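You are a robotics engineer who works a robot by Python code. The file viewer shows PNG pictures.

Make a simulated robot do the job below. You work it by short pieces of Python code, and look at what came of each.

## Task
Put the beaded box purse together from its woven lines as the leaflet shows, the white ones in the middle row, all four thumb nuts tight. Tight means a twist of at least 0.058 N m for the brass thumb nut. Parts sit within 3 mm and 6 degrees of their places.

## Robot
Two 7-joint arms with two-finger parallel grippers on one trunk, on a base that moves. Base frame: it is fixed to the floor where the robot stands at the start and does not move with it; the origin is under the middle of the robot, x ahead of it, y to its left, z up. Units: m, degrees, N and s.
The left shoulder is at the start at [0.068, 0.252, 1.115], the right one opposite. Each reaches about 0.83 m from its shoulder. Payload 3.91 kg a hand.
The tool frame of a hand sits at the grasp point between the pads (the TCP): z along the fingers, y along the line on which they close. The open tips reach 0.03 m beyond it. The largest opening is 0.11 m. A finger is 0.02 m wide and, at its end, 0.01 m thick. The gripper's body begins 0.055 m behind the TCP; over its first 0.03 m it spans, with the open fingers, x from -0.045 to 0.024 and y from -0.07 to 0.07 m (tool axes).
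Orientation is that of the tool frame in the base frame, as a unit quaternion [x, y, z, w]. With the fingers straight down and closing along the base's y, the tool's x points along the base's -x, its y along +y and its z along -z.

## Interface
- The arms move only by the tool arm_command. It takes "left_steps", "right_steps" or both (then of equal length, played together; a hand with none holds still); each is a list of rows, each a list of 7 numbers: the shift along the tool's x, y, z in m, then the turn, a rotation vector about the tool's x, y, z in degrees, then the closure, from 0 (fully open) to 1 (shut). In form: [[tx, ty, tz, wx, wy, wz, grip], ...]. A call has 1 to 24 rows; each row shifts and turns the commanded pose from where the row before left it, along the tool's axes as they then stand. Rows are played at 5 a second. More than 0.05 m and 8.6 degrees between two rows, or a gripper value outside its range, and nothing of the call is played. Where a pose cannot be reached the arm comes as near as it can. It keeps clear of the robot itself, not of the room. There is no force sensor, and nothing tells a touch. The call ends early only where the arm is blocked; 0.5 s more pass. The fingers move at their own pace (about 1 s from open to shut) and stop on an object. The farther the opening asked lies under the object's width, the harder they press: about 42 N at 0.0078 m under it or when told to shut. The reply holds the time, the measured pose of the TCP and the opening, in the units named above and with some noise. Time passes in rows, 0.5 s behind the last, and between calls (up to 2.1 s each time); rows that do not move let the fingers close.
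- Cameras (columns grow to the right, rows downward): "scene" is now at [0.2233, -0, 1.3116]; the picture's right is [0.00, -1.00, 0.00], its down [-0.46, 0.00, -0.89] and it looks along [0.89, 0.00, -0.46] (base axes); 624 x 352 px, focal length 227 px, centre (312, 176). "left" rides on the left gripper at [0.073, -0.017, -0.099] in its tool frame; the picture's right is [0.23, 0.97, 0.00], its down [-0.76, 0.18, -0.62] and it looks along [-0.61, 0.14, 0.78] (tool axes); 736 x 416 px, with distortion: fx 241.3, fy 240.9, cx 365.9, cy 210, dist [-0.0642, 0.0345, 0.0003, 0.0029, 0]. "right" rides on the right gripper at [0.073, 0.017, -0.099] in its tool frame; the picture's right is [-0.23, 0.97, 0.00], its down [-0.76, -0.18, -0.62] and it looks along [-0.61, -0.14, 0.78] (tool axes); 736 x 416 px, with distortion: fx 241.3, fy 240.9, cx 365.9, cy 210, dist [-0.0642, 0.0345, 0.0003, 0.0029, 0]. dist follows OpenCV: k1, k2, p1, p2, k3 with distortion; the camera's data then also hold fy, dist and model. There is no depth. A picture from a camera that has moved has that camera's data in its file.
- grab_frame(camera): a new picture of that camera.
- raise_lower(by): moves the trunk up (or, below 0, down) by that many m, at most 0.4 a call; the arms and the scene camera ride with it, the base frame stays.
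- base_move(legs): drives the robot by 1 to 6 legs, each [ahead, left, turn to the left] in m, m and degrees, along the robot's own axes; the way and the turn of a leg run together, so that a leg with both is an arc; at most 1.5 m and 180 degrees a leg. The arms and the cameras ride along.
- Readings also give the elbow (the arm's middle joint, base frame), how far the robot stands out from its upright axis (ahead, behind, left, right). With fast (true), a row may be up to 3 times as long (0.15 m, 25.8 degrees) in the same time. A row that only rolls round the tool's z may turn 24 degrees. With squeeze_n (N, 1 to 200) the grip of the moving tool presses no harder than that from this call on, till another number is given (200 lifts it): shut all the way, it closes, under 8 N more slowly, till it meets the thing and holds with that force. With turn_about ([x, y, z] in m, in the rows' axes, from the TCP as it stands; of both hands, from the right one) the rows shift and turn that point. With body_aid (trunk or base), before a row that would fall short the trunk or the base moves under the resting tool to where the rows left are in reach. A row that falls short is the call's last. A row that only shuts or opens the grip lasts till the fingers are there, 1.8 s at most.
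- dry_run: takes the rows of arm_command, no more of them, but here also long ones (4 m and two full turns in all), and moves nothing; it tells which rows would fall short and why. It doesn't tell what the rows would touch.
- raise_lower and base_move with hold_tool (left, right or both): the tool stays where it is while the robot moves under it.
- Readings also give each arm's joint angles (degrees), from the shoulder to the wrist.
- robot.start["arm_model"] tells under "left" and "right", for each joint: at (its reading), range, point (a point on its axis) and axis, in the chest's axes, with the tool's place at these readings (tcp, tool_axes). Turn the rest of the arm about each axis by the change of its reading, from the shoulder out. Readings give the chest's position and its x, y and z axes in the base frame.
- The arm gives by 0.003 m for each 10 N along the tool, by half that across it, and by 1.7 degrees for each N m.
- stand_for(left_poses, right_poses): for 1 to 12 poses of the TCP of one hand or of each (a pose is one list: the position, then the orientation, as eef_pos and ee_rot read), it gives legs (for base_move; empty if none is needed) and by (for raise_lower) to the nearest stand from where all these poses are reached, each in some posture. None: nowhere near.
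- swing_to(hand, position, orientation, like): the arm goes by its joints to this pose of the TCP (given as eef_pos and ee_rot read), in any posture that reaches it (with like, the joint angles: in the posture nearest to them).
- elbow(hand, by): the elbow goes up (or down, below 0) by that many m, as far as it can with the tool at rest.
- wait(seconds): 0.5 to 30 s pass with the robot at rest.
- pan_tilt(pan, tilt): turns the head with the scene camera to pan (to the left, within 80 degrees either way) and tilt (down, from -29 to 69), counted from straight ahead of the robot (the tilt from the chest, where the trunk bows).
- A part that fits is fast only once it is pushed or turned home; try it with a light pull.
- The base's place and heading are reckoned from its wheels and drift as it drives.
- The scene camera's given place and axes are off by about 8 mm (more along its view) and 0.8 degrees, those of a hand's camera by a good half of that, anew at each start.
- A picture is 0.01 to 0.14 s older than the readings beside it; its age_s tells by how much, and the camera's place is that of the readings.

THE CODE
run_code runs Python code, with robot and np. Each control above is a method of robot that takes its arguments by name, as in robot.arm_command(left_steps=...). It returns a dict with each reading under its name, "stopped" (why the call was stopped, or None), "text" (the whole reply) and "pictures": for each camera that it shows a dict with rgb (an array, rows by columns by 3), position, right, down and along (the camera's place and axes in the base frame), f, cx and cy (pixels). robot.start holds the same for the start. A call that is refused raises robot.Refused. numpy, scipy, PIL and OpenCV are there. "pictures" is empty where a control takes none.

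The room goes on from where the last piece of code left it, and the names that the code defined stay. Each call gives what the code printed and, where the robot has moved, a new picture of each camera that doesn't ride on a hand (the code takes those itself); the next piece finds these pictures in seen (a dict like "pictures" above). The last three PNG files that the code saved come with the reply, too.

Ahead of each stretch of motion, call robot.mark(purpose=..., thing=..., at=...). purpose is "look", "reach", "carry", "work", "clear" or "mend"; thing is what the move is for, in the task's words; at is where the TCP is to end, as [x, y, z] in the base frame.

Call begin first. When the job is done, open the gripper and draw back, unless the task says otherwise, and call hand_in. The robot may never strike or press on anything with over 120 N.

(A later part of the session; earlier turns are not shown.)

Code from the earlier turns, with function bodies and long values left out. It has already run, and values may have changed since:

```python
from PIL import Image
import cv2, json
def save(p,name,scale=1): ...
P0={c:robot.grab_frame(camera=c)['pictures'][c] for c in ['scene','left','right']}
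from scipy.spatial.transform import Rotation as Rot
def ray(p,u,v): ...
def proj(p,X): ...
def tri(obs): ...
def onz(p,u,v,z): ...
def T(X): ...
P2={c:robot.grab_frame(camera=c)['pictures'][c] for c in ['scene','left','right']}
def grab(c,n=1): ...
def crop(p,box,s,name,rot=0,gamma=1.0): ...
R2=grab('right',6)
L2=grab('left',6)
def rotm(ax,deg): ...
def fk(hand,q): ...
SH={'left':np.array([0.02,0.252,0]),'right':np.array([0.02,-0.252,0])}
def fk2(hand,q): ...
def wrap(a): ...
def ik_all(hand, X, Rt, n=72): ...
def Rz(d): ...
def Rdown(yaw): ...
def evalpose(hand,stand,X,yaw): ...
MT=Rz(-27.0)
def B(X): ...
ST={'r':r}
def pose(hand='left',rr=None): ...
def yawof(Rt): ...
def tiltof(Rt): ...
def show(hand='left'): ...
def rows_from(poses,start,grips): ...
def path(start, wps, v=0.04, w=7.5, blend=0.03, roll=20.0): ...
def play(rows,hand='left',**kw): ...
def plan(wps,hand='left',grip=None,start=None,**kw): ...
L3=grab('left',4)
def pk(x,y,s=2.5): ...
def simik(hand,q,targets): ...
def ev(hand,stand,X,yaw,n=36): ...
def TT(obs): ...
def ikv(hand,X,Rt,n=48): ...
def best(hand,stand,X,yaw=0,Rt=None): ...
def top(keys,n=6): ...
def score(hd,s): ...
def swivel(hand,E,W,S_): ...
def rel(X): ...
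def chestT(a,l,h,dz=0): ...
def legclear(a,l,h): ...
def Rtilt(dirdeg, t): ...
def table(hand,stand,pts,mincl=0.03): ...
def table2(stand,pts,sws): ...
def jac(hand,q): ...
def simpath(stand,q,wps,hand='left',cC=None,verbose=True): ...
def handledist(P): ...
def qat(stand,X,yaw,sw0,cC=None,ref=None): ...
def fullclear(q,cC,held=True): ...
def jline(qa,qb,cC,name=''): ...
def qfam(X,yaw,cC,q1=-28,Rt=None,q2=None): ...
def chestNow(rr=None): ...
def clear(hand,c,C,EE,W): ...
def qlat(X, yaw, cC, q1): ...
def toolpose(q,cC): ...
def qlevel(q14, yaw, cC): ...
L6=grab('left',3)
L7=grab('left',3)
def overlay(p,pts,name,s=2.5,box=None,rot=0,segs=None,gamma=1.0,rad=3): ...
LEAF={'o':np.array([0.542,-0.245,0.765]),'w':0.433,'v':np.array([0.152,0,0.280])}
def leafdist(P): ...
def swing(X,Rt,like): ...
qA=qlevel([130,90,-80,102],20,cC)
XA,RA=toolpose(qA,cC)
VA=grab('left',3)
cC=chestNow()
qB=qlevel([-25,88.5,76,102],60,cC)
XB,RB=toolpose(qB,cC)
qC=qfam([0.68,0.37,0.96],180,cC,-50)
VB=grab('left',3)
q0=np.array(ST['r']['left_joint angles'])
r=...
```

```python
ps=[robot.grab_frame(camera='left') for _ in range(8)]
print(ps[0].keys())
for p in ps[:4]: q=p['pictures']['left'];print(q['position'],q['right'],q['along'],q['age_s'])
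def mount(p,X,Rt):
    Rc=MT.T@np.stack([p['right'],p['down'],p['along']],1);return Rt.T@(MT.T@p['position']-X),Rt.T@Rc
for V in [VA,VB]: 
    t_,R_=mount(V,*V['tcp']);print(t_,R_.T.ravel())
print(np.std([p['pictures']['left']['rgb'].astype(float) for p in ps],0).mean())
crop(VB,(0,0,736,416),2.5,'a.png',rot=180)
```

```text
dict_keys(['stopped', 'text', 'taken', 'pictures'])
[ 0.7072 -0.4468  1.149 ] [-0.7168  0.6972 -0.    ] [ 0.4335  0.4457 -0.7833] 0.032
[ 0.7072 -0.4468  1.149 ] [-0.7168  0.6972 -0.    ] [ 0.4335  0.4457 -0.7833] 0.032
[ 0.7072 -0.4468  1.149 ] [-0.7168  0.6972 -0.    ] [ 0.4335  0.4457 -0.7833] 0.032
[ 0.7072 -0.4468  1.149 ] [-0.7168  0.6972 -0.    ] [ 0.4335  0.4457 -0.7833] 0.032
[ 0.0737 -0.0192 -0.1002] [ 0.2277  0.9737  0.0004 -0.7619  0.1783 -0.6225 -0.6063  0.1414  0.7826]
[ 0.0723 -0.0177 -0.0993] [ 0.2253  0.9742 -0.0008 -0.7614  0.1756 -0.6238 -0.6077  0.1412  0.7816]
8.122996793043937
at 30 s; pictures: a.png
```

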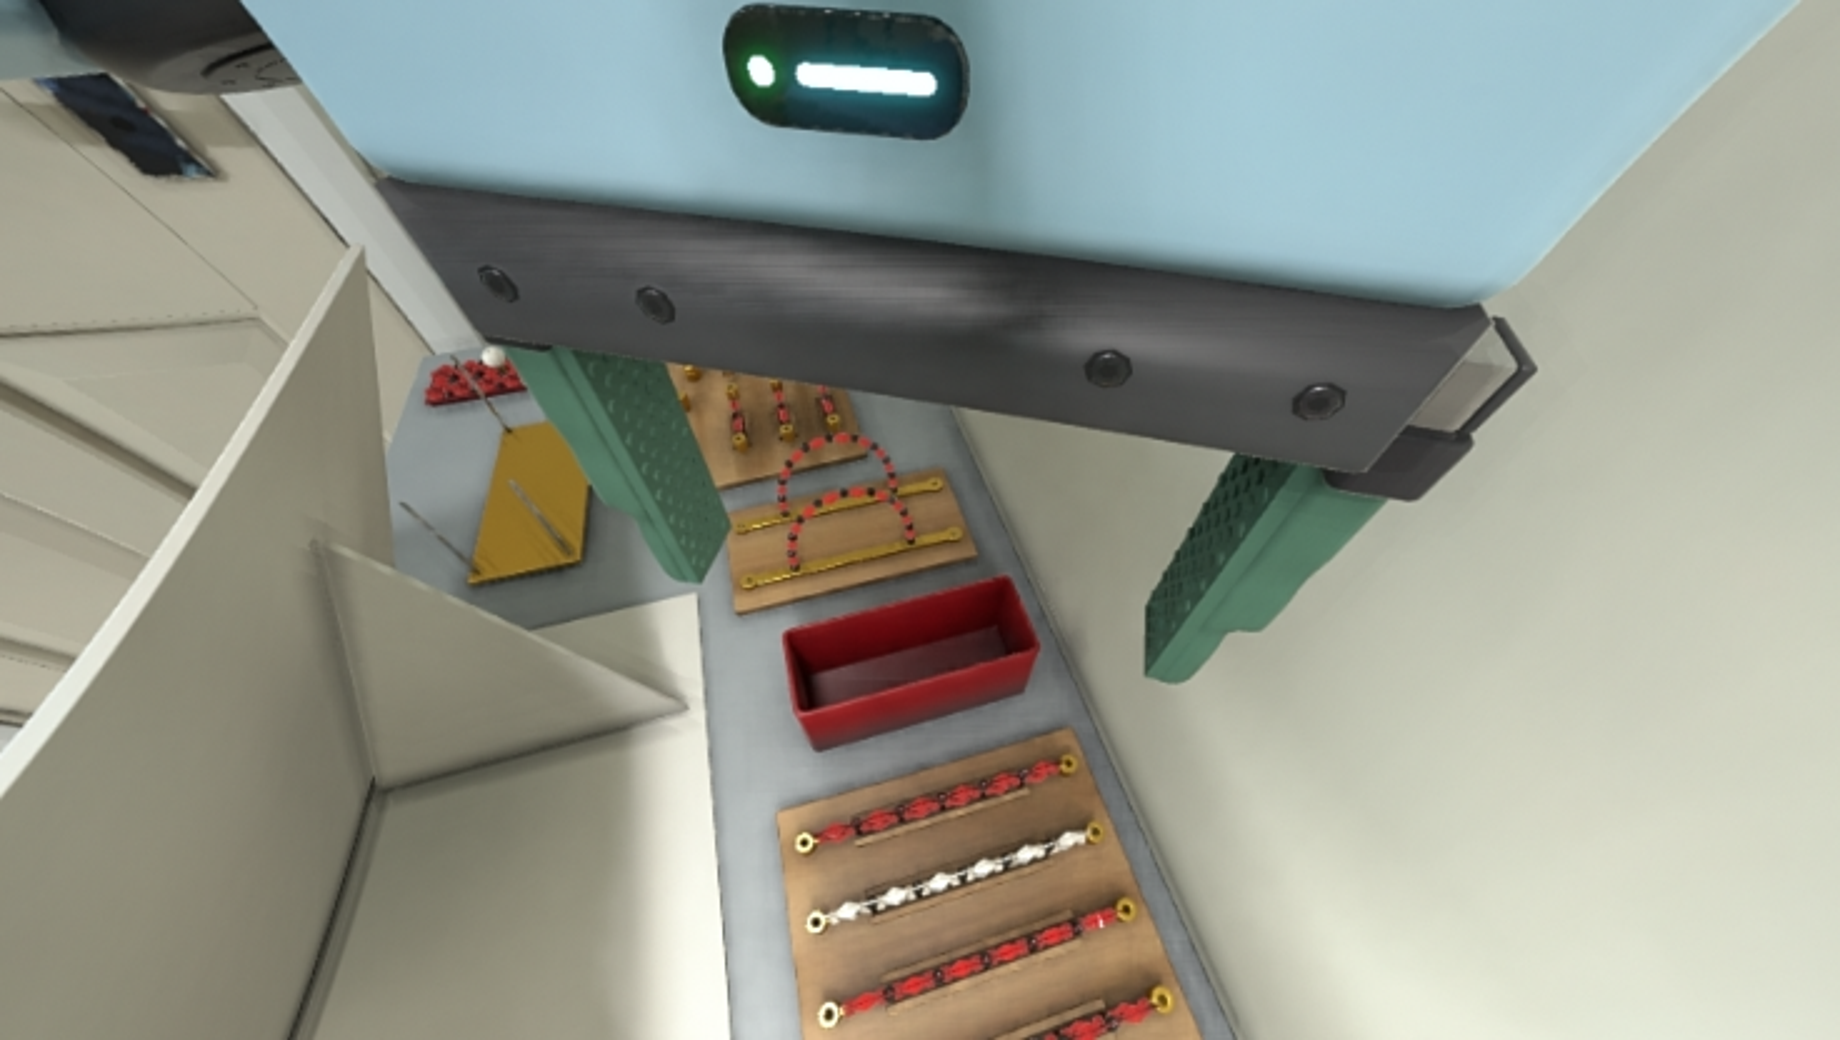

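```python
al=np.array([-0.6070,0.1412,0.7821]);al/=np.linalg.norm(al);ri=np.cross([0,0,1],al)*-1;ri/=np.linalg.norm(ri);dn=np.cross(al,ri)
MR0=np.stack([ri,dn,al],1);Mt0=np.array([0.073,-0.017,-0.099]);print(MR0.T)
def toolof(p):
    Rc=MT.T@np.stack([p['right'],p['down'],p['along']],1);U,_,Vt=np.linalg.svd(Rc);Rt=U@Vt@MR0.T
    return MT.T@np.array(p['position'])-Rt@Mt0,Rt
for p,rr_ in [(P0['left'],robot.start)]:
    X,Rt=toolof(p);X2,R2_=pose('left',rr_);print(Rt.T@(X2-X),Rot.from_matrix(Rt.T@R2_).as_rotvec(degrees=True))
CAL=np.zeros(6)
INT=dict(f=241.3,fy=240.9,cx=365.9,cy=210.0,dist=np.array([-0.0642,0.0345,0.0003,0.0029,0.]))
def camT(cal=None,tool=None):
    cal=CAL if cal is None else cal
    t=Mt0+cal[:3];Rm=Rot.from_rotvec(cal[3:],degrees=True).as_matrix()@MR0
    if tool is not None: t=tool[0]+tool[1]@t;Rm=tool[1]@Rm
    return dict(INT,position=t,right=Rm[:,0],down=Rm[:,1],along=Rm[:,2])
def view(n=4):
    p=grab('left',n);p['tool']=toolof(p);p['w']=ST['r']['left_width'];return p
def cam(V,cal=None): return camT(cal,V['tool'])
for V in [VA,VB,L3,L6,L7]: V['tool']=toolof(V)
def tiles(items,name='a.png',h=14,s=14,cols=4,gamma=1.0,mark=True):
    # items: (picture, uv, label); each tile is 2h px wide, with a px grid at the edges
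    ims=[]
    for p,uv,lab in items:
        u0,v0=int(round(uv[0]))-h,int(round(uv[1]))-h
        a=p['rgb'] if gamma==1 else (255*(p['rgb']/255.)**gamma).astype(np.uint8)
        im=np.array(Image.fromarray(a).crop((u0,v0,u0+2*h+1,v0+2*h+1)).resize(((2*h+1)*s,)*2,Image.BICUBIC))
        for k in range(2*h+1):
            c=int((k+.5)*s)
            if (u0+k)%5==0: cv2.line(im,(c,0),(c,8),(0,255,255),1);cv2.putText(im,str(u0+k),(c-14,20),0,0.4,(0,255,255),1)
            if (v0+k)%5==0: cv2.line(im,(0,c),(8,c),(0,255,255),1);cv2.putText(im,str(v0+k),(10,c+4),0,0.4,(0,255,255),1)
        if mark:
            c=(int(round((uv[0]-u0+.5)*s)),int(round((uv[1]-v0+.5)*s)));cv2.drawMarker(im,c,(0,255,0),cv2.MARKER_CROSS,12,1)
        cv2.putText(im,lab,(30,im.shape[0]-8),0,0.5,(255,255,0),1);im[-1]=255;im[:,-1]=255;ims.append(im)
    while len(ims)%cols: ims.append(np.zeros_like(ims[0]))
    Image.fromarray(np.vstack([np.hstack(ims[i:i+cols]) for i in range(0,len(ims),cols)])).save(name)
GP={'Lt+':[0.01,0.055,0.03],'Lt-':[-0.01,0.055,0.03],'Rt+':[0.01,-0.055,0.03],'Rt-':[-0.01,-0.055,0.03],'bL':[0.024,0.051,-0.055],'bR':[0.024,-0.051,-0.055],'bL2':[0.024,0.051,-0.073],'bR2':[0.024,-0.051,-0.073]}
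tiles([(L7,proj(camT(),X)[0],n) for n,X in GP.items()],gamma=0.8)
```

```text
[[ 0.2266  0.974  -0.    ]
 [-0.7617  0.1772 -0.6232]
 [-0.607   0.1412  0.7821]]
[-0.0021 -0.001   0.0016] [-0.0942 -0.0566  0.03  ]
at 30 s; pictures: a.png
```

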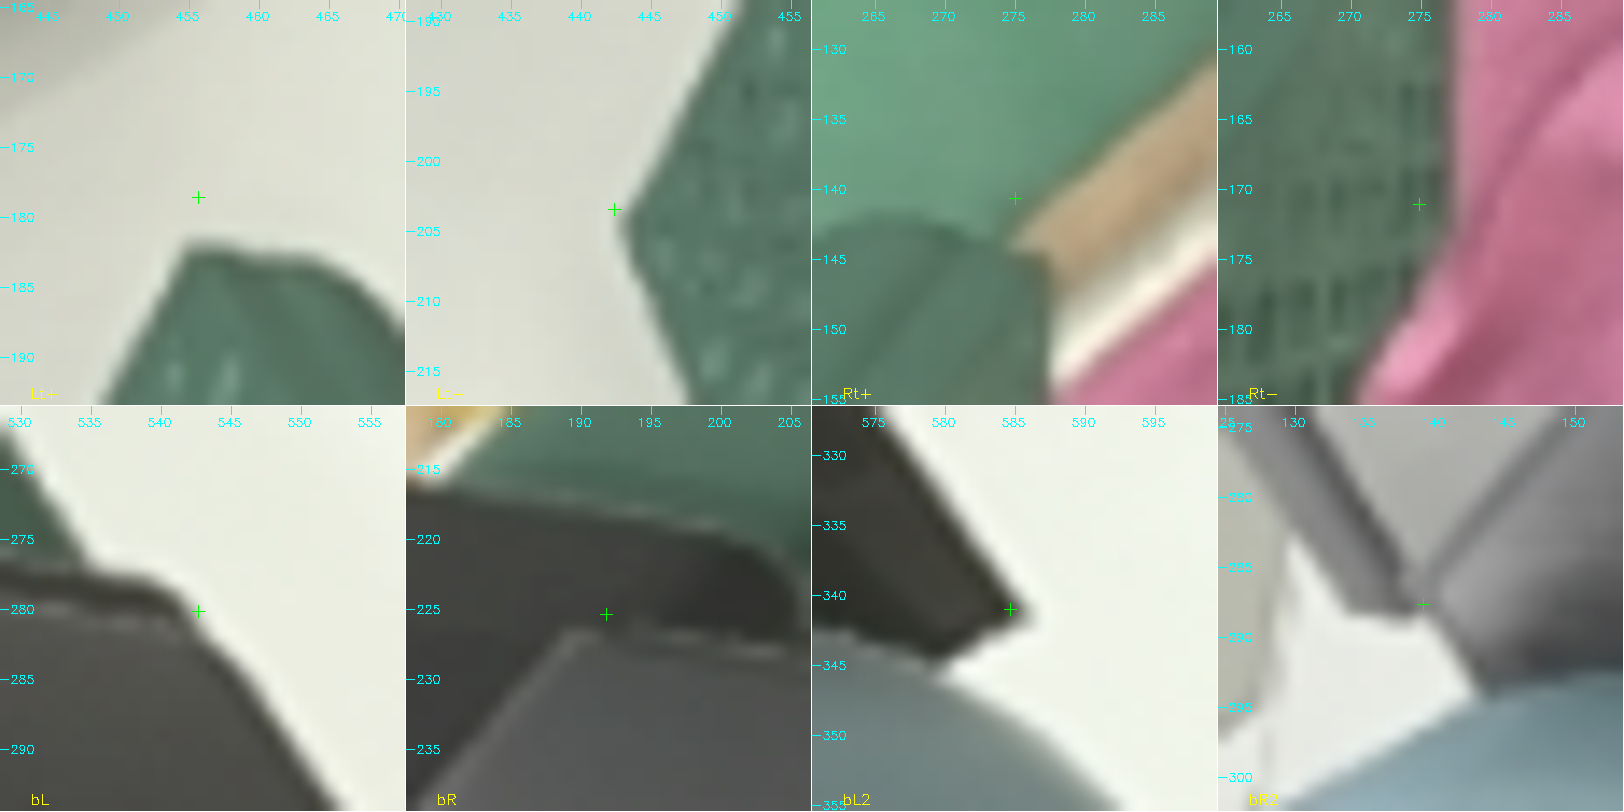

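```python
def cmp(p,pos,q,n):
    Rt=Rot.from_quat(q).as_matrix();t=Rt.T@(np.array(p['position'])-pos);Rc=Rt.T@np.stack([p['right'],p['down'],p['along']],1)
    print(n,t,Rc[:,2],'base-frame diff',Rt@(t-np.array([0.073,-0.017 if n[0]!='R' else 0.017,-0.099])))
cmp(P0['left'],[0.2635,0.1428,1.1374],[-0.001,1.0,-0.001,0.001],'L0')
cmp(P2['left'],[0.3895,-0.0262,1.1385],[0.238,0.971,-0.002,0.001],'L2')
cmp(L2,[0.3895,-0.0262,1.1385],[0.238,0.971,-0.002,0.001],'L2b')
cmp(L6,[0.653,-0.5725,1.11],[0.513,0.858,0.003,-0.001],'L6')
cmp(VB,r['left_eef_pos'],r['left_ee_rot'],'VB')
cmp(ps[0]['pictures']['left'],r['left_eef_pos'],r['left_ee_rot'],'VB later')
cmp(P0['right'],[0.3869,-0.1923,1.1182],[-0.001,1.0,0,0],'R0')
cmp(R2,[0.3439,-0.3811,1.1173],[0.239,0.971,0,0],'R2')
print(VB['position'],ps[0]['pictures']['left']['position'],r['left_ee_rot'],r['left_eef_pos'])
print(T([0.7226*0+0,0,0]),L3['tool'][0],L7['tool'][0],VA['tool'][0],VA['tcp'][0])
```

```text
L0 [ 0.075  -0.0159 -0.1007] [-0.6061  0.1403  0.7828] base-frame diff [-0.002   0.0011  0.0017]
L2 [ 0.0731 -0.018  -0.1006] [-0.6062  0.1422  0.7825] base-frame diff [-0.0005 -0.0008  0.0016]
L2b [ 0.0731 -0.018  -0.1006] [-0.6062  0.1422  0.7825] base-frame diff [-0.0005 -0.0008  0.0016]
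L6 [ 0.0732 -0.0179 -0.1001] [-0.6055  0.1408  0.7833] base-frame diff [-0.0009 -0.0002  0.0011]
VB [ 0.0723 -0.0177 -0.0993] [-0.6077  0.1412  0.7816] base-frame diff [ 0.0009 -0.0002  0.0003]
VB later [ 0.0723 -0.0177 -0.0993] [-0.6077  0.1412  0.7816] base-frame diff [ 0.0009 -0.0002  0.0003]
R0 [ 0.0733  0.0161 -0.0987] [-0.6065 -0.1418  0.7822] base-frame diff [-0.0003 -0.0009 -0.0003]
R2 [ 0.0729  0.0169 -0.0997] [-0.6086 -0.1419  0.7807] base-frame diff [ 0.0001 -0.0001  0.0007]
[ 0.7072 -0.4468  1.149 ] [ 0.7072 -0.4468  1.149 ] [-0.282, 0.959, -0.001, -0.001] [0.7583, -0.393, 1.0495]
[0. 0. 0.] [0.7206 0.2665 1.1105] [ 0.7792 -0.3855  1.1114] [ 0.8533 -0.0164  1.0515] [ 0.8533 -0.0141  1.0503]
at 30 s; pictures: none, as the robot has not moved
```

```python
OB={ # name: {view: uv}
'l1n':{'A':pk(837,905),'B':pk(804,843)},'l1f':{'A':pk(993,676),'B':pk(1068,764)},
'l2n':{'A':pk(897,955),'B':pk(816,922)},'l2f':{'A':pk(1045,707),'B':pk(1094,831)},
'l3n':{'A':pk(961,1010),'B':pk(828,1014)},'l3f':{'A':pk(1100,741),'B':pk(1126,909)},'l4f':{'A':pk(1159,778),'B':pk(1162,999)},
'h2n':{'A':pk(599,733),'B':pk(748,581)},'h2f':{'A':pk(771,559),'B':pk(953,535)},'h1n':{'A':pk(549,687),'B':pk(741,527)},
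'pBR':{'A':pk(151,844),'B':pk(509,481)},'cBR':{'A':pk(352,857),'B':pk(581,560)},'foot':{'A':pk(544,783),'B':pk(696,593)},'trayc':{'A':pk(791,906),'B':pk(778,811)}}
VW={'A':VA,'B':VB}
for n,o in OB.items():
    X,e=tri([(cam(VW[k]),*uv) for k,uv in o.items()]);print(n,X,np.round(e,4))
tiles([(VW[k],uv,n+k) for n,o in OB.items() for k,uv in o.items()],h=9,s=12,cols=8)
```

```text
l1n [ 0.7929 -0.0088  0.8216] [0.0005 0.0005]
l1f [ 0.9321 -0.0133  0.8218] [0.0009 0.0009]
l2n [ 0.7924 -0.0432  0.8237] [0.0006 0.0006]
l2f [ 0.9287 -0.0473  0.8287] [0.0006 0.0006]
l3n [ 0.7914 -0.077   0.8263] [0.0005 0.0005]
l3f [ 0.9294 -0.081   0.8246] [0.0003 0.0003]
l4f [ 0.9283 -0.115   0.8243] [0.0004 0.0004]
h2n [0.7846 0.155  0.8147] [0.0016 0.0016]
h2f [0.9238 0.1496 0.8191] [0. 0.]
h1n [0.7856 0.2015 0.8145] [0.0013 0.0013]
pBR [0.6679 0.216  0.8872] [0.0011 0.0011]
cBR [0.6772 0.2073 0.8124] [0.0011 0.0011]
foot [0.7494 0.1626 0.8058] [0.001 0.001]
trayc [0.7809 0.0119 0.8098] [0.0013 0.0013]
at 30 s; pictures: a.png
```

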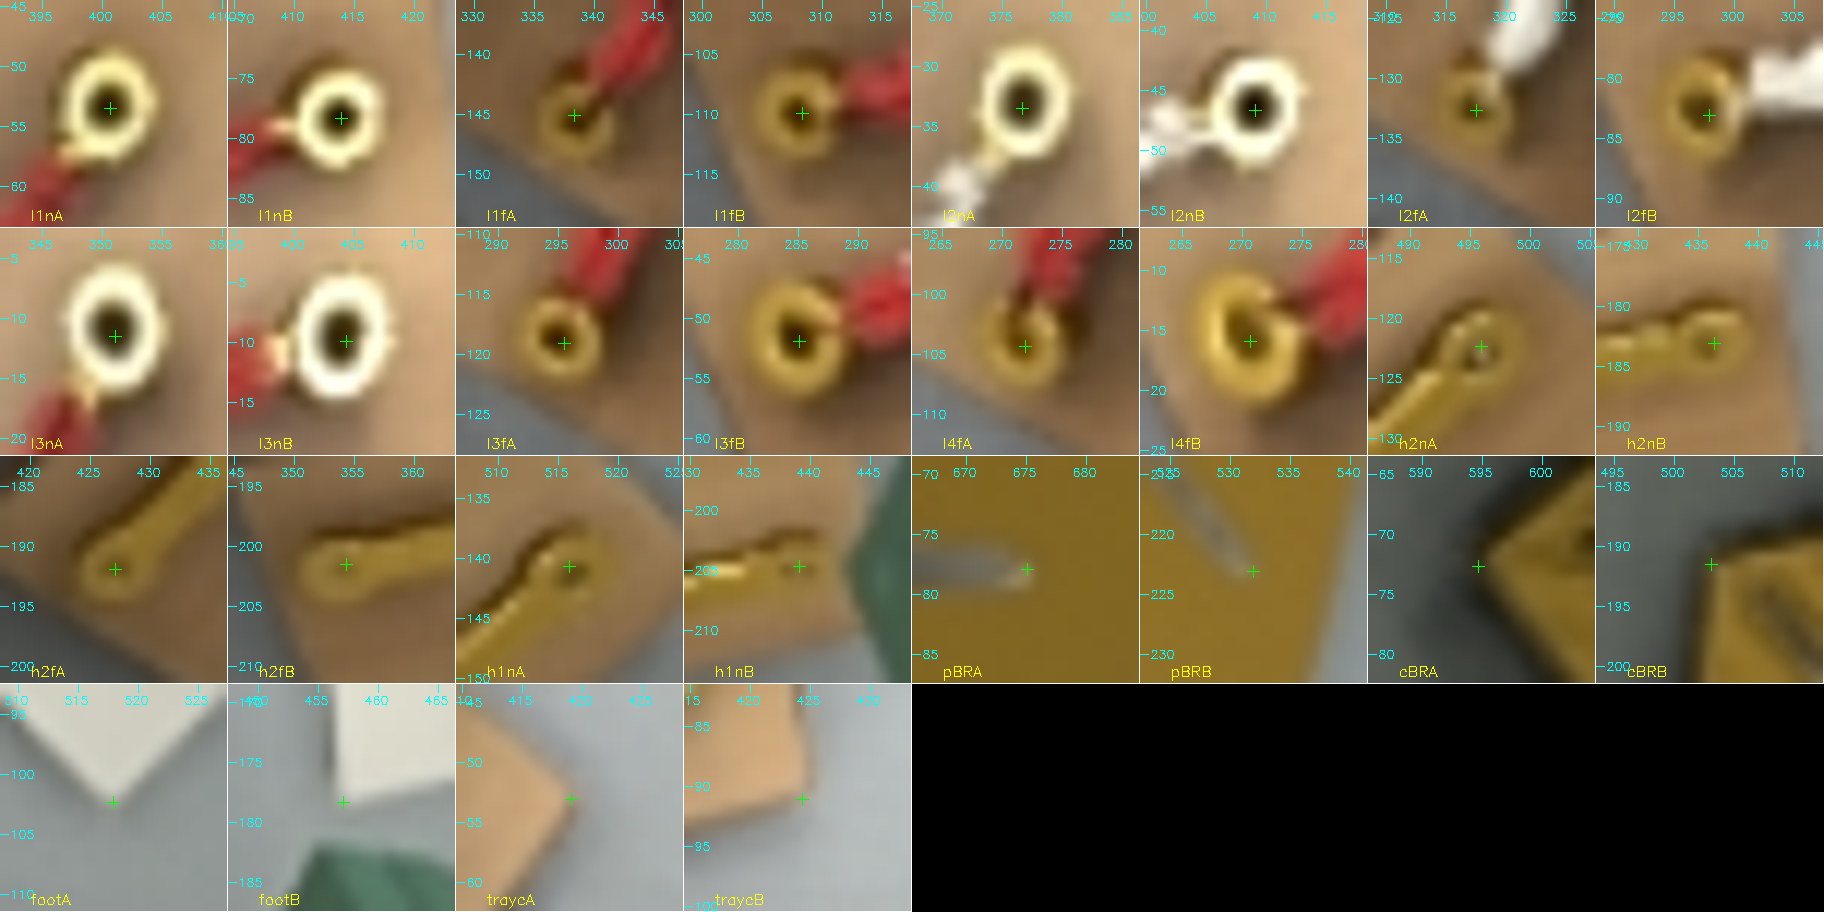

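```python
o_,d_=ray(cam(VB),*pk(362,246));print('leaflet corner',[ (o_+d_*(l-o_[1])/d_[1]).round(3) for l in [0.18,0.188]])
for n in ['l1n','l1f','pBR','foot']:
    zz={'l1n':0.782,'l1f':0.782,'pBR':0.856,'foot':0.77}[n];print(n,[onz(cam(VW[k]),*OB[n][k],zz) for k in 'AB'])
def qsw(X,yaw,sw0,cC=None,Rt=None):
    cC=cC or chestNow();c,C=cC;o=ikv('left',C.T@(np.array(X)-c),C.T@(Rdown(yaw) if Rt is None else Rt),1440)
    sw=np.array([swivel('left',c+C@E,c+C@o[2],c+C@SH['left']) for E in o[1]]);k=np.where((o[0][:,5]>0)&(o[0][:,0]<75))[0]
    return o[0][k[np.argmin(np.abs(sw[k]-sw0))]]
cC=chestNow();q0=np.array(ST['r']['left_joint angles'])
for X in [[0.868,-0.012,0.92],[0.868,-0.087,0.92]]:
  for sw0 in [20,30,40]:
    q=qsw(X,0,sw0);print(X,sw0,q.round(),'%.3f'%fullclear(q,cC)[0]);jline(q0,q,cC)
```

```text
leaflet corner [array([0.702, 0.18 , 1.043]), array([0.698, 0.188, 1.04 ])]
l1n [array([ 0.7929, -0.0035,  0.782 ]), array([0.7883, 0.    , 0.782 ])]
l1f [array([ 0.9487, -0.0088,  0.782 ]), array([ 0.9447, -0.0046,  0.782 ])]
pBR [array([0.6532, 0.2467, 0.856 ]), array([0.6483, 0.2525, 0.856 ])]
foot [array([0.7447, 0.1843, 0.77  ]), array([0.741 , 0.1888, 0.77  ])]
[0.868, -0.012, 0.92] 20 [  34.  104.  -20.  103.  -79.   73. -120.] 0.077
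   arm 0.037 hand 0.040 zmin 0.920 tilt 3 mid [0.86 0.01 0.97]
[0.868, -0.012, 0.92] 30 [  26.  112.  -19.  103.  -72.   65. -123.] 0.088
   arm 0.037 hand 0.039 zmin 0.920 tilt 4 mid [0.86 0.02 0.97]
[0.868, -0.012, 0.92] 40 [  20.  119.  -20.  103.  -65.   58. -126.] 0.095
   arm 0.037 hand 0.039 zmin 0.920 tilt 6 mid [0.86 0.03 0.97]
[0.868, -0.087, 0.92] 20 [  -6.  107.   21.   99.  -78.   74. -113.] 0.079
   arm 0.037 hand 0.029 zmin 0.920 tilt 2 mid [0.88 0.   0.99]
[0.868, -0.087, 0.92] 30 [  -0.  114.    9.   99.  -71.   66. -115.] 0.094
   arm 0.037 hand 0.028 zmin 0.920 tilt 3 mid [0.87 0.02 0.99]
[0.868, -0.087, 0.92] 40 [   1.  121.    1.   99.  -64.   59. -119.] 0.099
   arm 0.037 hand 0.027 zmin 0.920 tilt 5 mid [0.87 0.03 0.99]
at 30 s; pictures: none, as the robot has not moved
```

```python
LEAF['o']=np.array([0.546,-0.245,0.763]);LEAF['w']=0.436
def jl(qa,qb,cC):
    o=[fullclear(np.array(qa)*(1-t)+np.array(qb)*t,cC) for t in np.linspace(0,1,25)]
    Z=np.array([x[2] for x in o]);return min(x[0] for x in o),min(x[1] for x in o),Z[:,2].min(),max(np.degrees(np.arccos(min(1,-x[3][2,2]))) for x in o)
qP=qfam([0.66,0.34,0.93],90,cC,-50);print(qP.round())
for nm,l in [('l1',-0.002),('l2',-0.04),('l3',-0.078),('l4',-0.116),('l6',-0.192)]:
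    for zz in [0.93,1.0]:
      o=[]
      for sw0 in [5,10,15,20,25,30,35,40]:
        q=qsw([0.868,l,zz],0,sw0);v=jl(q,qP,cC);o.append((min(v[:2]),sw0,q[:3].round().tolist(),np.round(v,3).tolist()))
      print(nm,zz,max(o))
print('via')
for X in [[0.84,0.05,1.0],[0.84,0.1,0.97],[0.85,0.02,1.02],[0.85,0.15,0.96],[0.85,0.22,0.95]]:
  for q1 in [-30,-15]:
    qV=qfam(X,30,cC,q1)
    print(X,qV.round(),'->plate',np.round(jl(qV,qP,cC),3),'l1->',np.round(jl(qsw([0.868,-0.002,0.90],0,30),qV,cC),3),'l6->',np.round(jl(qsw([0.868,-0.192,0.90],0,35),qV,cC),3))
```

```text
[-50.  21.  94. 119. -96. 102. -80.]
l1 0.93 (np.float64(-0.03372014607947087), 10, [58.0, 99.0, -36.0], [-0.034, 0.004, 0.824, 27.571])
l1 1.0 (np.float64(-0.03496023974409868), 5, [54.0, 101.0, -23.0], [-0.035, 0.004, 0.841, 26.602])
l2 0.93 (np.float64(-0.03100291023246994), 5, [17.0, 94.0, 8.0], [-0.031, 0.005, 0.845, 19.909])
l2 1.0 (np.float64(-0.03195338479778782), 10, [26.0, 103.0, 2.0], [-0.032, 0.004, 0.858, 22.893])
l3 0.93 (np.float64(-0.007793405834461926), 5, [-31.0, 97.0, 56.0], [-0.008, 0.005, 0.9, 8.077])
l3 1.0 (np.float64(-0.0226248301382223), 5, [-4.0, 102.0, 36.0], [-0.023, 0.004, 0.887, 15.657])
l4 0.93 (np.float64(0.006998424896158352), 5, [-44.0, 103.0, 70.0], [0.012, 0.007, 0.923, 4.333])
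l4 1.0 (np.float64(-0.0010662439094293458), 5, [-22.0, 106.0, 55.0], [-0.001, 0.006, 0.909, 10.985])
l6 0.93 (np.float64(0.014332984565020107), 5, [-53.0, 115.0, 79.0], [0.027, 0.014, 0.93, 2.361])
l6 1.0 (np.float64(0.01192273325745144), 5, [-39.0, 116.0, 72.0], [0.024, 0.012, 0.928, 6.297])
via
[0.84, 0.05, 1.0] [-30.  77.  78. 109. -91. 110. -92.] ->plate [0.013 0.    0.925 4.833] l1-> [0.016 0.039 0.9   5.502] l6-> [0.025 0.04  0.9   5.708]
[0.84, 0.05, 1.0] [-22.  76.  72. 109. -92. 112. -92.] ->plate [0.002 0.    0.918 6.523] l1-> [0.012 0.04  0.9   4.666] l6-> [0.02 0.04 0.9  4.47]
[0.84, 0.1, 0.97] [ -30.   69.   77.  109.  -95.  109. -101.] ->plate [ 0.007 -0.     0.92   4.12 ] l1-> [-0.001  0.04   0.897  6.714] l6-> [0.015 0.04  0.9   5.518]
[0.84, 0.1, 0.97] [ -24.   68.   73.  109.  -97.  112. -101.] ->plate [-0.     0.001  0.914  5.183] l1-> [-0.004  0.04   0.898  5.8  ] l6-> [0.009 0.04  0.9   4.396]
[0.85, 0.02, 1.02] [-31.  83.  79. 106. -88. 110. -90.] ->plate [0.02  0.003 0.928 5.171] l1-> [0.029 0.04  0.9   3.973] l6-> [0.033 0.04  0.9   5.188]
[0.85, 0.02, 1.02] [-17.  82.  66. 106. -90. 112. -90.] ->plate [-0.     0.003  0.914  8.461] l1-> [0.025 0.04  0.9   2.974] l6-> [0.027 0.04  0.9   3.279]
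[0.85, 0.15, 0.96] [ -30.   64.   79.  105.  -99.  110. -110.] ->plate [0.016 0.006 0.919 3.346] l1-> [-0.006  0.04   0.895  6.878] l6-> [0.016 0.034 0.9   4.953]
[0.85, 0.15, 0.96] [ -26.   64.   77.  105. -100.  112. -110.] ->plate [0.011 0.006 0.915 3.94 ] l1-> [-0.007  0.04   0.897  6.125] l6-> [0.013 0.031 0.9   4.074]
[0.85, 0.22, 0.95] [ -30.   58.   82.   99. -104.  111. -123.] ->plate [0.035 0.018 0.919 2.337] l1-> [-0.01   0.036  0.894  7.23 ] l6-> [0.018 0.011 0.9   4.558]
[0.85, 0.22, 0.95] [ -29.   58.   82.   99. -104.  112. -123.] ->plate [0.034 0.018 0.918 2.398] l1-> [-0.01   0.036  0.894  7.093] l6-> [0.018 0.01  0.9   4.425]
at 30 s; pictures: none, as the robot has not moved
```

```python
def chestT(a,l,h,dz=0):
    return Rz(h)@np.array([0.052-0.25*dz,0,1.1255+dz])+np.array([a,l,0]),Rz(h)@rotm([0,1,0],28.5-90*dz)
def hi(stand,X,yaw=0,full=False):
    c,C=chestT(*stand);o=ikv('left',C.T@(np.array(X)-c),C.T@Rdown(yaw),120)
    if o is None: return (-99,None,None) if full else -99
    Q=o[0];k=(Q[:,5]>0)&(Q[:,1]>90)
    if not k.any(): return (-99,None,None) if full else -99
    Q=Q[k];cl=clear('left',c,C,o[1][k],o[2])
    sc=np.minimum.reduce([(cl-0.025)*400,147-Q[:,1],Q[:,0]+66,(Q[:,5]-12)*0.6,147+Q[:,2],(144-Q[:,3])*1.5,164+Q[:,4]])
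    i=np.argmax(sc);return (sc[i],Q[i],cl[i]) if full else sc[i]
PT=[('l1',[0.868,-0.002,0.812]),('l4',[0.868,-0.116,0.812]),('l6',[0.868,-0.192,0.812]),('l6hi',[0.868,-0.192,0.90]),('bF',[0.58,0.365,0.812]),('bFhi',[0.58,0.365,0.90]),('bBhi',[0.64,0.365,0.90]),('bLhi',[0.61,0.44,0.90]),('bRhi',[0.61,0.29,0.90]),('t1',[0.876,0.445,0.812]),('lid',[0.575,0.49,0.815])]
o=[]
for a in [0.187,0.21,0.235,0.26]:
  for l in [-0.09,-0.062,-0.03,0.0]:
    if np.hypot(0.35-a,-0.262-l)<0.257: continue
    for h in [-25,-30,-35,-40,-45,-51]:
      for dz in [0,0.05,0.1]:
        v=[round(float(hi((a,l,h,dz),X)),0) for n,X in PT];o.append((min(v[:9]),(a,l,h,dz),v))
print([n for n,_ in PT])
for x in sorted(o,reverse=True)[:10]: print(x)
for x in o:
    if x[1][:2]==(0.187,-0.062) and x[1][3]<0.1: print(x)
```

```text
['l1', 'l4', 'l6', 'l6hi', 'bF', 'bFhi', 'bBhi', 'bLhi', 'bRhi', 't1', 'lid']
(14.0, (0.187, -0.062, -51, 0.05), [15.0, 17.0, 14.0, 21.0, 17.0, 26.0, 22.0, 24.0, 14.0, 22.0, 4.0])
(10.0, (0.187, -0.03, -51, 0.05), [16.0, 16.0, 10.0, 17.0, 19.0, 22.0, 17.0, 24.0, 11.0, 22.0, 4.0])
(9.0, (0.187, -0.062, -51, 0), [14.0, 16.0, 15.0, 23.0, 17.0, 22.0, 18.0, 24.0, 9.0, 22.0, 4.0])
(7.0, (0.187, -0.062, -45, 0.05), [14.0, 14.0, 7.0, 13.0, 18.0, 17.0, 14.0, 24.0, 8.0, 22.0, 4.0])
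(6.0, (0.21, -0.03, -51, 0.05), [18.0, 19.0, 12.0, 19.0, 19.0, 20.0, 19.0, 24.0, 6.0, 22.0, 4.0])
(4.0, (0.187, -0.03, -51, 0), [15.0, 16.0, 14.0, 20.0, 17.0, 19.0, 14.0, 24.0, 4.0, 22.0, 4.0])
(3.0, (0.235, -0.03, -51, 0.1), [15.0, 10.0, 3.0, 13.0, 19.0, 21.0, 23.0, 24.0, 7.0, 20.0, 4.0])
(3.0, (0.187, -0.062, -51, 0.1), [15.0, 10.0, 3.0, 14.0, 17.0, 24.0, 23.0, 24.0, 18.0, -99.0, 4.0])
(-99.0, (0.26, 0.0, -25, 0.1), [-99.0, -99.0, -99.0, -99.0, 11.0, -99.0, 9.0, 6.0, -99.0, 12.0, 4.0])
(-99.0, (0.26, 0.0, -25, 0.05), [-99.0, -99.0, -99.0, -99.0, 8.0, -99.0, 8.0, 10.0, -99.0, 18.0, 4.0])
(-99.0, (0.187, -0.062, -25, 0), [1.0, -99.0, -99.0, -99.0, 19.0, 15.0, 22.0, 17.0, 12.0, 22.0, 4.0])
(-99.0, (0.187, -0.062, -25, 0.05), [-99.0, -99.0, -99.0, -99.0, 16.0, 20.0, 22.0, 19.0, 17.0, -99.0, 4.0])
(-99.0, (0.187, -0.062, -30, 0), [6.0, -99.0, -99.0, -99.0, 18.0, 7.0, 17.0, 11.0, 11.0, 22.0, 4.0])
(-99.0, (0.187, -0.062, -30, 0.05), [6.0, -99.0, -99.0, -99.0, 18.0, 15.0, 23.0, 17.0, 15.0, 6.0, 4.0])
(-99.0, (0.187, -0.062, -35, 0), [10.0, 7.0, -99.0, -99.0, 13.0, -99.0, 9.0, 7.0, 9.0, 22.0, 4.0])
(-99.0, (0.187, -0.062, -35, 0.05), [10.0, -99.0, -99.0, -99.0, 17.0, 10.0, 16.0, 13.0, 14.0, 12.0, 4.0])
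(-99.0, (0.187, -0.062, -40, 0), [12.0, 11.0, 4.0, 10.0, 17.0, 5.0, 4.0, 15.0, -99.0, 22.0, 4.0])
(-99.0, (0.187, -0.062, -40, 0.05), [13.0, 9.0, -99.0, 6.0, 18.0, 11.0, 12.0, 18.0, 11.0, 22.0, 4.0])
(-99.0, (0.187, -0.062, -45, 0), [13.0, 14.0, 11.0, 16.0, 17.0, 14.0, 9.0, 23.0, -99.0, 22.0, 4.0])
(7.0, (0.187, -0.062, -45, 0.05), [14.0, 14.0, 7.0, 13.0, 18.0, 17.0, 14.0, 24.0, 8.0, 22.0, 4.0])
(9.0, (0.187, -0.062, -51, 0), [14.0, 16.0, 15.0, 23.0, 17.0, 22.0, 18.0, 24.0, 9.0, 22.0, 4.0])
(14.0, (0.187, -0.062, -51, 0.05), [15.0, 17.0, 14.0, 21.0, 17.0, 26.0, 22.0, 24.0, 14.0, 22.0, 4.0])
at 30 s; pictures: none, as the robot has not moved
```

```python
cC=chestNow()
def fam(X,yaw,cC,sws):
    c,C=cC;o=ikv('left',C.T@(np.array(X)-c),C.T@Rdown(yaw),360)
    if o is None: print('none');return
    sw=np.array([swivel('left',c+C@E,c+C@o[2],c+C@SH['left']) for E in o[1]]);cl=clear('left',c,C,o[1],o[2]);ex=[]
    for s0 in sws:
        ii=np.where((np.abs(sw-s0)<1)&(o[0][:,1]>85))[0]
        seen_=set()
        for i in ii:
            if np.sign(o[0][i,5]) in seen_: continue
            seen_.add(np.sign(o[0][i,5]));
            if o[0][i,5]>0 or len(set(np.sign(o[0][ii,5])))==1: ex.append('%d:%.2f%s'%(s0,cl[i],o[0][i].round().astype(int).tolist()))
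    return ' '.join(ex)
for n,X,y in [('l1hi',[0.868,-0.002,0.92],0),('l6',[0.868,-0.192,0.812],0),('via',[0.84,0.3,0.93],45),('bF0hi',[0.59,0.325,0.90],90),('bF0',[0.59,0.325,0.812],90),('bF',[0.58,0.365,0.812],90),('bFhi',[0.58,0.365,0.90],90),('bBhi',[0.64,0.365,0.90],90),('bLhi',[0.61,0.44,0.90],180),('bRhi',[0.61,0.29,0.90],180),('bR',[0.61,0.29,0.812],180),('t1',[0.876,0.445,0.812],90),('t1n',[0.795,0.335,0.812],90)]:
    print(n,fam(X,y,cC,[45,70,95,120,135,150]))
```

```text
l1hi 45:0.10[20, 122, -23, 103, -61, 55, -129] 70:0.11[7, 139, -30, 103, -33, 40, -148]
l6 45:0.06[-37, 131, 26, 85, -64, 50, -112]
via 45:0.11[69, 129, -82, 92, -57, 59, -128] 70:0.11[42, 132, -80, 92, -30, 46, -145] 95:0.11[18, 135, -81, 92, 6, 42, -171] 120:0.10[-6, 138, -82, 92, 40, 50, 165] 135:0.10[-20, 139, -84, 92, 55, 58, 155] 150:0.09[-34, 140, -86, 92, 68, 68, 149]
bF0hi 120:0.11[13, 138, -112, 129, 64, 33, 153] 135:0.08[-5, 134, -107, 129, 76, 46, 145] 150:0.06[-24, 130, -100, 129, 83, 60, 142]
bF0 70:0.10[72, 144, -124, 125, -82, 20, -76] 95:0.10[47, 132, -120, 125, 45, 6, 167] 120:0.07[15, 123, -107, 125, 87, 27, 134] 135:0.04[-9, 121, -95, 125, 93, 41, 134] 150:0.01[-34, 121, -81, 125, 98, 55, 136]
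bF 95:0.13[53, 133, -127, 119, 27, 10, -179] 120:0.10[23, 121, -118, 119, 78, 29, 139] 135:0.07[-1, 117, -105, 119, 87, 42, 136] 150:0.04[-29, 115, -87, 119, 94, 56, 137]
bFhi 120:0.13[19, 135, -119, 123, 59, 35, 155] 135:0.11[2, 129, -115, 123, 72, 47, 146] 150:0.08[-18, 125, -107, 123, 80, 60, 142]
bBhi 95:0.13[38, 142, -112, 116, 11, 25, -156] 120:0.10[12, 134, -109, 116, 54, 37, 168] 135:0.08[-5, 131, -105, 116, 68, 49, 159] 150:0.06[-24, 128, -99, 116, 78, 61, 154]
bLhi 95:0.08[48, 140, -125, 105, 8, 32, -72] 120:0.08[26, 129, -126, 105, 47, 41, -102] 135:0.08[10, 122, -122, 105, 63, 52, -112] 150:0.08[-11, 117, -114, 105, 74, 63, -117]
bRhi 120:0.08[7, 141, -103, 133, 68, 32, -115] 135:0.07[-10, 139, -99, 133, 78, 45, -121] 150:0.04[-28, 137, -94, 133, 85, 60, -124]
bR 70:0.06[67, 140, -118, 129, -91, 19, 30] 95:0.06[39, 131, -110, 129, 78, 5, -130] 120:0.03[5, 126, -95, 129, 93, 28, -136] 135:0.01[-17, 126, -84, 129, 97, 42, -134] 150:-0.01[-39, 128, -75, 129, 101, 55, -131]
t1 45:0.08[105, 109, -123, 44, -52, 64, -114] 70:0.08[78, 104, -119, 44, -24, 58, -122] 95:0.07[38, 101, -103, 44, 5, 56, -134] 120:0.05[-13, 101, -77, 44, 34, 59, -145] 135:0.03[-39, 102, -65, 44, 50, 63, -150] 150:0.01[-60, 105, -59, 44, 65, 68, -153]
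t1n 45:0.08[87, 125, -107, 93, -69, 48, -83] 70:0.07[56, 121, -99, 93, -39, 33, -99] 95:0.06[22, 120, -88, 93, 9, 28, -135] 120:0.05[-11, 123, -77, 93, 51, 38, -165] 135:0.04[-29, 126, -73, 93, 68, 47, -174] 150:0.03[-45, 129, -71, 93, 80, 58, -178]
at 30 s; pictures: none, as the robot has not moved
```

```python
def qsw(X,yaw,sw0,cC=None,Rt=None):
    cC=cC or chestNow();c,C=cC;o=ikv('left',C.T@(np.array(X)-c),C.T@(Rdown(yaw) if Rt is None else Rt),1440)
    k=np.where((o[0][:,5]>0)&(o[0][:,1]>88))[0]
    sw=np.array([swivel('left',c+C@E,c+C@o[2],c+C@SH['left']) for E in o[1][k]])
    return o[0][k[np.argmin(np.abs(sw-sw0))]]
def jl(qa,qb,cC,held=True):
    o=[fullclear(np.array(qa)*(1-t)+np.array(qb)*t,cC,held) for t in np.linspace(0,1,25)]
    Z=np.array([x[2] for x in o]);return np.round([min(x[0] for x in o),min(x[1] for x in o),Z[:,2].min(),max(np.degrees(np.arccos(min(1,-x[3][2,2]))) for x in o),np.abs(np.array(qa)-qb).max()],3),Z[::6].round(2).tolist()
q0=np.array(ST['r']['left_joint angles'])
for X,y,s in [([0.68,0.37,0.96],180,110),([0.72,0.36,0.98],180,105),([0.82,0.30,0.98],120,70),([0.82,0.30,0.98],180,70),([0.82,0.30,0.98],180,90)]:
    q=qsw(X,y,s);print(X,y,s,q.round(),*jl(q0,q,cC,False))
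qP=qsw([0.63,0.35,0.91],270,118);print(qP.round())
for l in [-0.002,-0.192]:
    qL=qsw([0.868,l,0.92],180,55);print('direct',qL.round(),*jl(qL,qP,cC))
    for V_,y,s in [([0.83,0.30,0.94],200,70),([0.82,0.30,0.94],200,95),([0.80,0.32,0.94],200,105)]:
        qV=qsw(V_,y,s);print('  ',qV.round(),*jl(qL,qV,cC));print('     ',*jl(qV,qP,cC))
```

```text
[0.68, 0.37, 0.96] 180 110 [  19.  143. -108.  110.   31.   41.  -78.] [ -0.005   0.001   0.872  54.291 116.735] [[0.86, -0.0, 1.05], [0.75, 0.05, 0.91], [0.68, 0.12, 0.87], [0.67, 0.22, 0.88], [0.68, 0.37, 0.96]]
[0.72, 0.36, 0.98] 180 105 [  15.  144. -103.  105.   30.   46.  -72.] [  0.005   0.012   0.881  52.867 115.508] [[0.86, -0.0, 1.05], [0.76, 0.06, 0.91], [0.69, 0.13, 0.88], [0.69, 0.23, 0.9], [0.72, 0.36, 0.98]]
[0.82, 0.3, 0.98] 120 70 [ 42. 140. -80.  96. -26.  50. -73.] [ 0.04   0.06   0.906 24.621 85.441] [[0.86, -0.0, 1.05], [0.83, 0.06, 0.95], [0.8, 0.14, 0.91], [0.79, 0.22, 0.92], [0.82, 0.3, 0.98]]
[0.82, 0.3, 0.98] 180 70 [ 42. 140. -80.  96. -26.  50. -13.] [ 0.04   0.06   0.906 24.621 85.441] [[0.86, -0.0, 1.05], [0.83, 0.06, 0.95], [0.8, 0.14, 0.91], [0.79, 0.22, 0.92], [0.82, 0.3, 0.98]]
[0.82, 0.3, 0.98] 180 90 [ 24. 142. -83.  96.   0.  46. -33.] [  0.035   0.055   0.898  35.317 103.583] [[0.86, -0.0, 1.05], [0.8, 0.06, 0.94], [0.76, 0.13, 0.9], [0.77, 0.22, 0.91], [0.82, 0.3, 0.98]]
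[  13.  138. -110.  121.   53.   36.  -12.]
direct [ 14. 129. -26. 103. -51.  48.  45.] [  0.015   0.023   0.86   22.206 104.277] [[0.87, -0.0, 0.92], [0.79, 0.08, 0.87], [0.73, 0.16, 0.86], [0.69, 0.25, 0.87], [0.63, 0.35, 0.91]]
   [ 42. 135. -81.  94. -29.  46.   9.] [ 0.102  0.018  0.92   1.54  55.439] [[0.87, -0.0, 0.92], [0.88, 0.07, 0.93], [0.88, 0.15, 0.93], [0.86, 0.23, 0.94], [0.83, 0.3, 0.94]]
      [ 0.086  0.044  0.895 11.751 81.842] [[0.83, 0.3, 0.94], [0.77, 0.29, 0.91], [0.72, 0.3, 0.9], [0.67, 0.32, 0.9], [0.63, 0.35, 0.91]]
   [ 19. 138. -83.  96.   8.  41. -19.] [ 0.093  0.027  0.901  8.005 63.772] [[0.87, -0.0, 0.92], [0.86, 0.07, 0.9], [0.84, 0.14, 0.9], [0.83, 0.22, 0.91], [0.82, 0.3, 0.94]]
      [ 0.093  0.065  0.908  3.963 45.749] [[0.82, 0.3, 0.94], [0.77, 0.31, 0.92], [0.72, 0.32, 0.91], [0.68, 0.34, 0.91], [0.63, 0.35, 0.91]]
   [ 12. 139. -88.  98.  22.  43. -34.] [ 0.083  0.027  0.889 12.153 78.728] [[0.87, -0.0, 0.92], [0.84, 0.08, 0.89], [0.82, 0.15, 0.89], [0.81, 0.23, 0.9], [0.8, 0.32, 0.94]]
      [ 0.099  0.069  0.91   1.821 30.786] [[0.8, 0.32, 0.94], [0.76, 0.33, 0.93], [0.72, 0.34, 0.92], [0.67, 0.35, 0.91], [0.63, 0.35, 0.91]]
direct [-16. 139.   9.  89. -46.  53.  59.] [  0.035   0.026   0.867  18.371 119.121] [[0.87, -0.19, 0.92], [0.84, -0.04, 0.88], [0.8, 0.1, 0.87], [0.73, 0.23, 0.88], [0.63, 0.35, 0.91]]
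   [ 42. 135. -81.  94. -29.  46.   9.] [ 0.104 -0.024  0.92   6.988 90.517] [[0.87, -0.19, 0.92], [0.92, -0.07, 0.95], [0.93, 0.07, 0.98], [0.9, 0.2, 0.97], [0.83, 0.3, 0.94]]
      [ 0.086  0.044  0.895 11.751 81.842] [[0.83, 0.3, 0.94], [0.77, 0.29, 0.91], [0.72, 0.3, 0.9], [0.67, 0.32, 0.9], [0.63, 0.35, 0.91]]
   [ 19. 138. -83.  96.   8.  41. -19.] [ 0.104 -0.009  0.914  5.501 92.323] [[0.87, -0.19, 0.92], [0.89, -0.07, 0.91], [0.9, 0.05, 0.92], [0.87, 0.18, 0.93], [0.82, 0.3, 0.94]]
      [ 0.093  0.065  0.908  3.963 45.749] [[0.82, 0.3, 0.94], [0.77, 0.31, 0.92], [0.72, 0.32, 0.91], [0.68, 0.34, 0.91], [0.63, 0.35, 0.91]]
   [ 12. 139. -88.  98.  22.  43. -34.] [ 0.102 -0.001  0.898  9.55  97.343] [[0.87, -0.19, 0.92], [0.88, -0.06, 0.9], [0.88, 0.07, 0.9], [0.85, 0.19, 0.92], [0.8, 0.32, 0.94]]
      [ 0.099  0.069  0.91   1.821 30.786] [[0.8, 0.32, 0.94], [0.76, 0.33, 0.93], [0.72, 0.34, 0.92], [0.67, 0.35, 0.91], [0.63, 0.35, 0.91]]
at 30 s; pictures: none, as the robot has not moved
```

```python
_,_,qv=simpath(None,q0,[('via',[0.82,0.29,1.02],130)],cC=cC)
for X,y,s in [([0.68,0.37,0.96],180,105),([0.68,0.37,0.98],180,110)]:
    q=qsw(X,y,s);print(q.round(),*jl(qv,q,cC,False))
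print('two swings')
for V_,y,s in [([0.83,0.28,1.03],130,50),([0.83,0.28,1.03],130,65),([0.84,0.22,1.02],120,65)]:
    qV=qsw(V_,y,s);print('  ',qV.round(),*jl(q0,qV,cC,False));print('     ',*jl(qV,qsw([0.68,0.37,0.96],180,108),cC,False))
```

```text
via cl 0.042 lim 2 sw -20 [128, 126, -76, 96, -94, 112, -31] [0.54 0.35 1.1 ]
[  23.  144. -108.  110.   26.   40.  -74.] [  0.088   0.032   0.927  35.141 119.495] [[0.82, 0.29, 1.02], [0.76, 0.25, 0.96], [0.71, 0.23, 0.93], [0.69, 0.27, 0.93], [0.68, 0.37, 0.96]]
[  13.  144. -109.  110.   36.   47.  -83.] [  0.089   0.03    0.939  40.725 130.306] [[0.82, 0.29, 1.02], [0.75, 0.24, 0.96], [0.69, 0.23, 0.94], [0.68, 0.27, 0.94], [0.68, 0.37, 0.98]]
two swings
   [ 57. 140. -72.  94. -44.  65. -48.] [ 0.04   0.06   0.948 16.988 70.924] [[0.86, -0.0, 1.05], [0.84, 0.06, 0.97], [0.82, 0.15, 0.95], [0.82, 0.22, 0.97], [0.83, 0.28, 1.03]]
      [ 0.123  0.064  0.95  12.936 72.474] [[0.83, 0.28, 1.03], [0.79, 0.28, 0.99], [0.75, 0.29, 0.96], [0.72, 0.32, 0.95], [0.68, 0.37, 0.96]]
   [ 44. 144. -74.  94. -29.  58. -58.] [ 0.04   0.06   0.933 22.651 83.728] [[0.86, -0.0, 1.05], [0.83, 0.07, 0.96], [0.8, 0.15, 0.93], [0.8, 0.23, 0.96], [0.83, 0.28, 1.03]]
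      [ 0.131  0.074  0.956  8.278 57.641] [[0.83, 0.28, 1.03], [0.79, 0.29, 0.99], [0.76, 0.3, 0.97], [0.72, 0.33, 0.96], [0.68, 0.37, 0.96]]
   [ 40. 144. -66.  99. -30.  55. -59.] [ 0.04   0.059  0.942 20.588 87.997] [[0.86, -0.0, 1.05], [0.83, 0.06, 0.97], [0.81, 0.13, 0.94], [0.81, 0.19, 0.97], [0.84, 0.22, 1.02]]
      [ 0.115  0.052  0.952  9.071 58.841] [[0.84, 0.22, 1.02], [0.8, 0.25, 0.98], [0.76, 0.28, 0.96], [0.72, 0.32, 0.95], [0.68, 0.37, 0.96]]
at 30 s; pictures: none, as the robot has not moved
```

```python
robot.mark(purpose="reach",thing="purse base plate",at=list(B([0.68,0.37,0.96])))
qV=qsw([0.83,0.28,1.03],130,50)
r=swing([0.83,0.28,1.03],Rdown(130),qV);show()
VC=view();VC['tcp']=pose()
q0=np.array(ST['r']['left_joint angles']);cC=chestNow()
q=qsw([0.68,0.37,0.96],180,108);v=jl(q0,q,cC,False);print(q.round(),v)
if v[0][0]>0.05 and v[0][1]>0.04 and v[0][2]>0.92:
    r=swing([0.68,0.37,0.96],Rdown(180),q);show()
    VD=view();VD['tcp']=pose()
    crop(VD,(0,0,736,416),2.5,'b.png')
crop(VC,(0,0,736,416),2.5,'a.png')
```

```text
t 33.2 left [0.83   0.2784 1.0292] yaw 130.07 tilt [0.36 0.04] w 0.1099 q [56.7, 140.6, -71.6, 94.3, -44.0, 64.3, -47.7] elb [0.542 0.268 1.335] stop None {}
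[  21.  143. -108.  110.   28.   40.  -76.] (array([ 0.123,  0.064,  0.95 , 12.799, 72.468]), [[0.83, 0.28, 1.03], [0.79, 0.28, 0.99], [0.75, 0.29, 0.96], [0.72, 0.32, 0.95], [0.68, 0.37, 0.96]])
t 35.7 left [0.6796 0.3705 0.9591] yaw -179.96 tilt [0. 0.] w 0.1099 q [22.1, 143.8, -107.8, 110.0, 26.3, 39.8, -74.3] elb [0.611 0.165 1.368] stop None {}
at 36 s; pictures: scene, b.png, a.png
```

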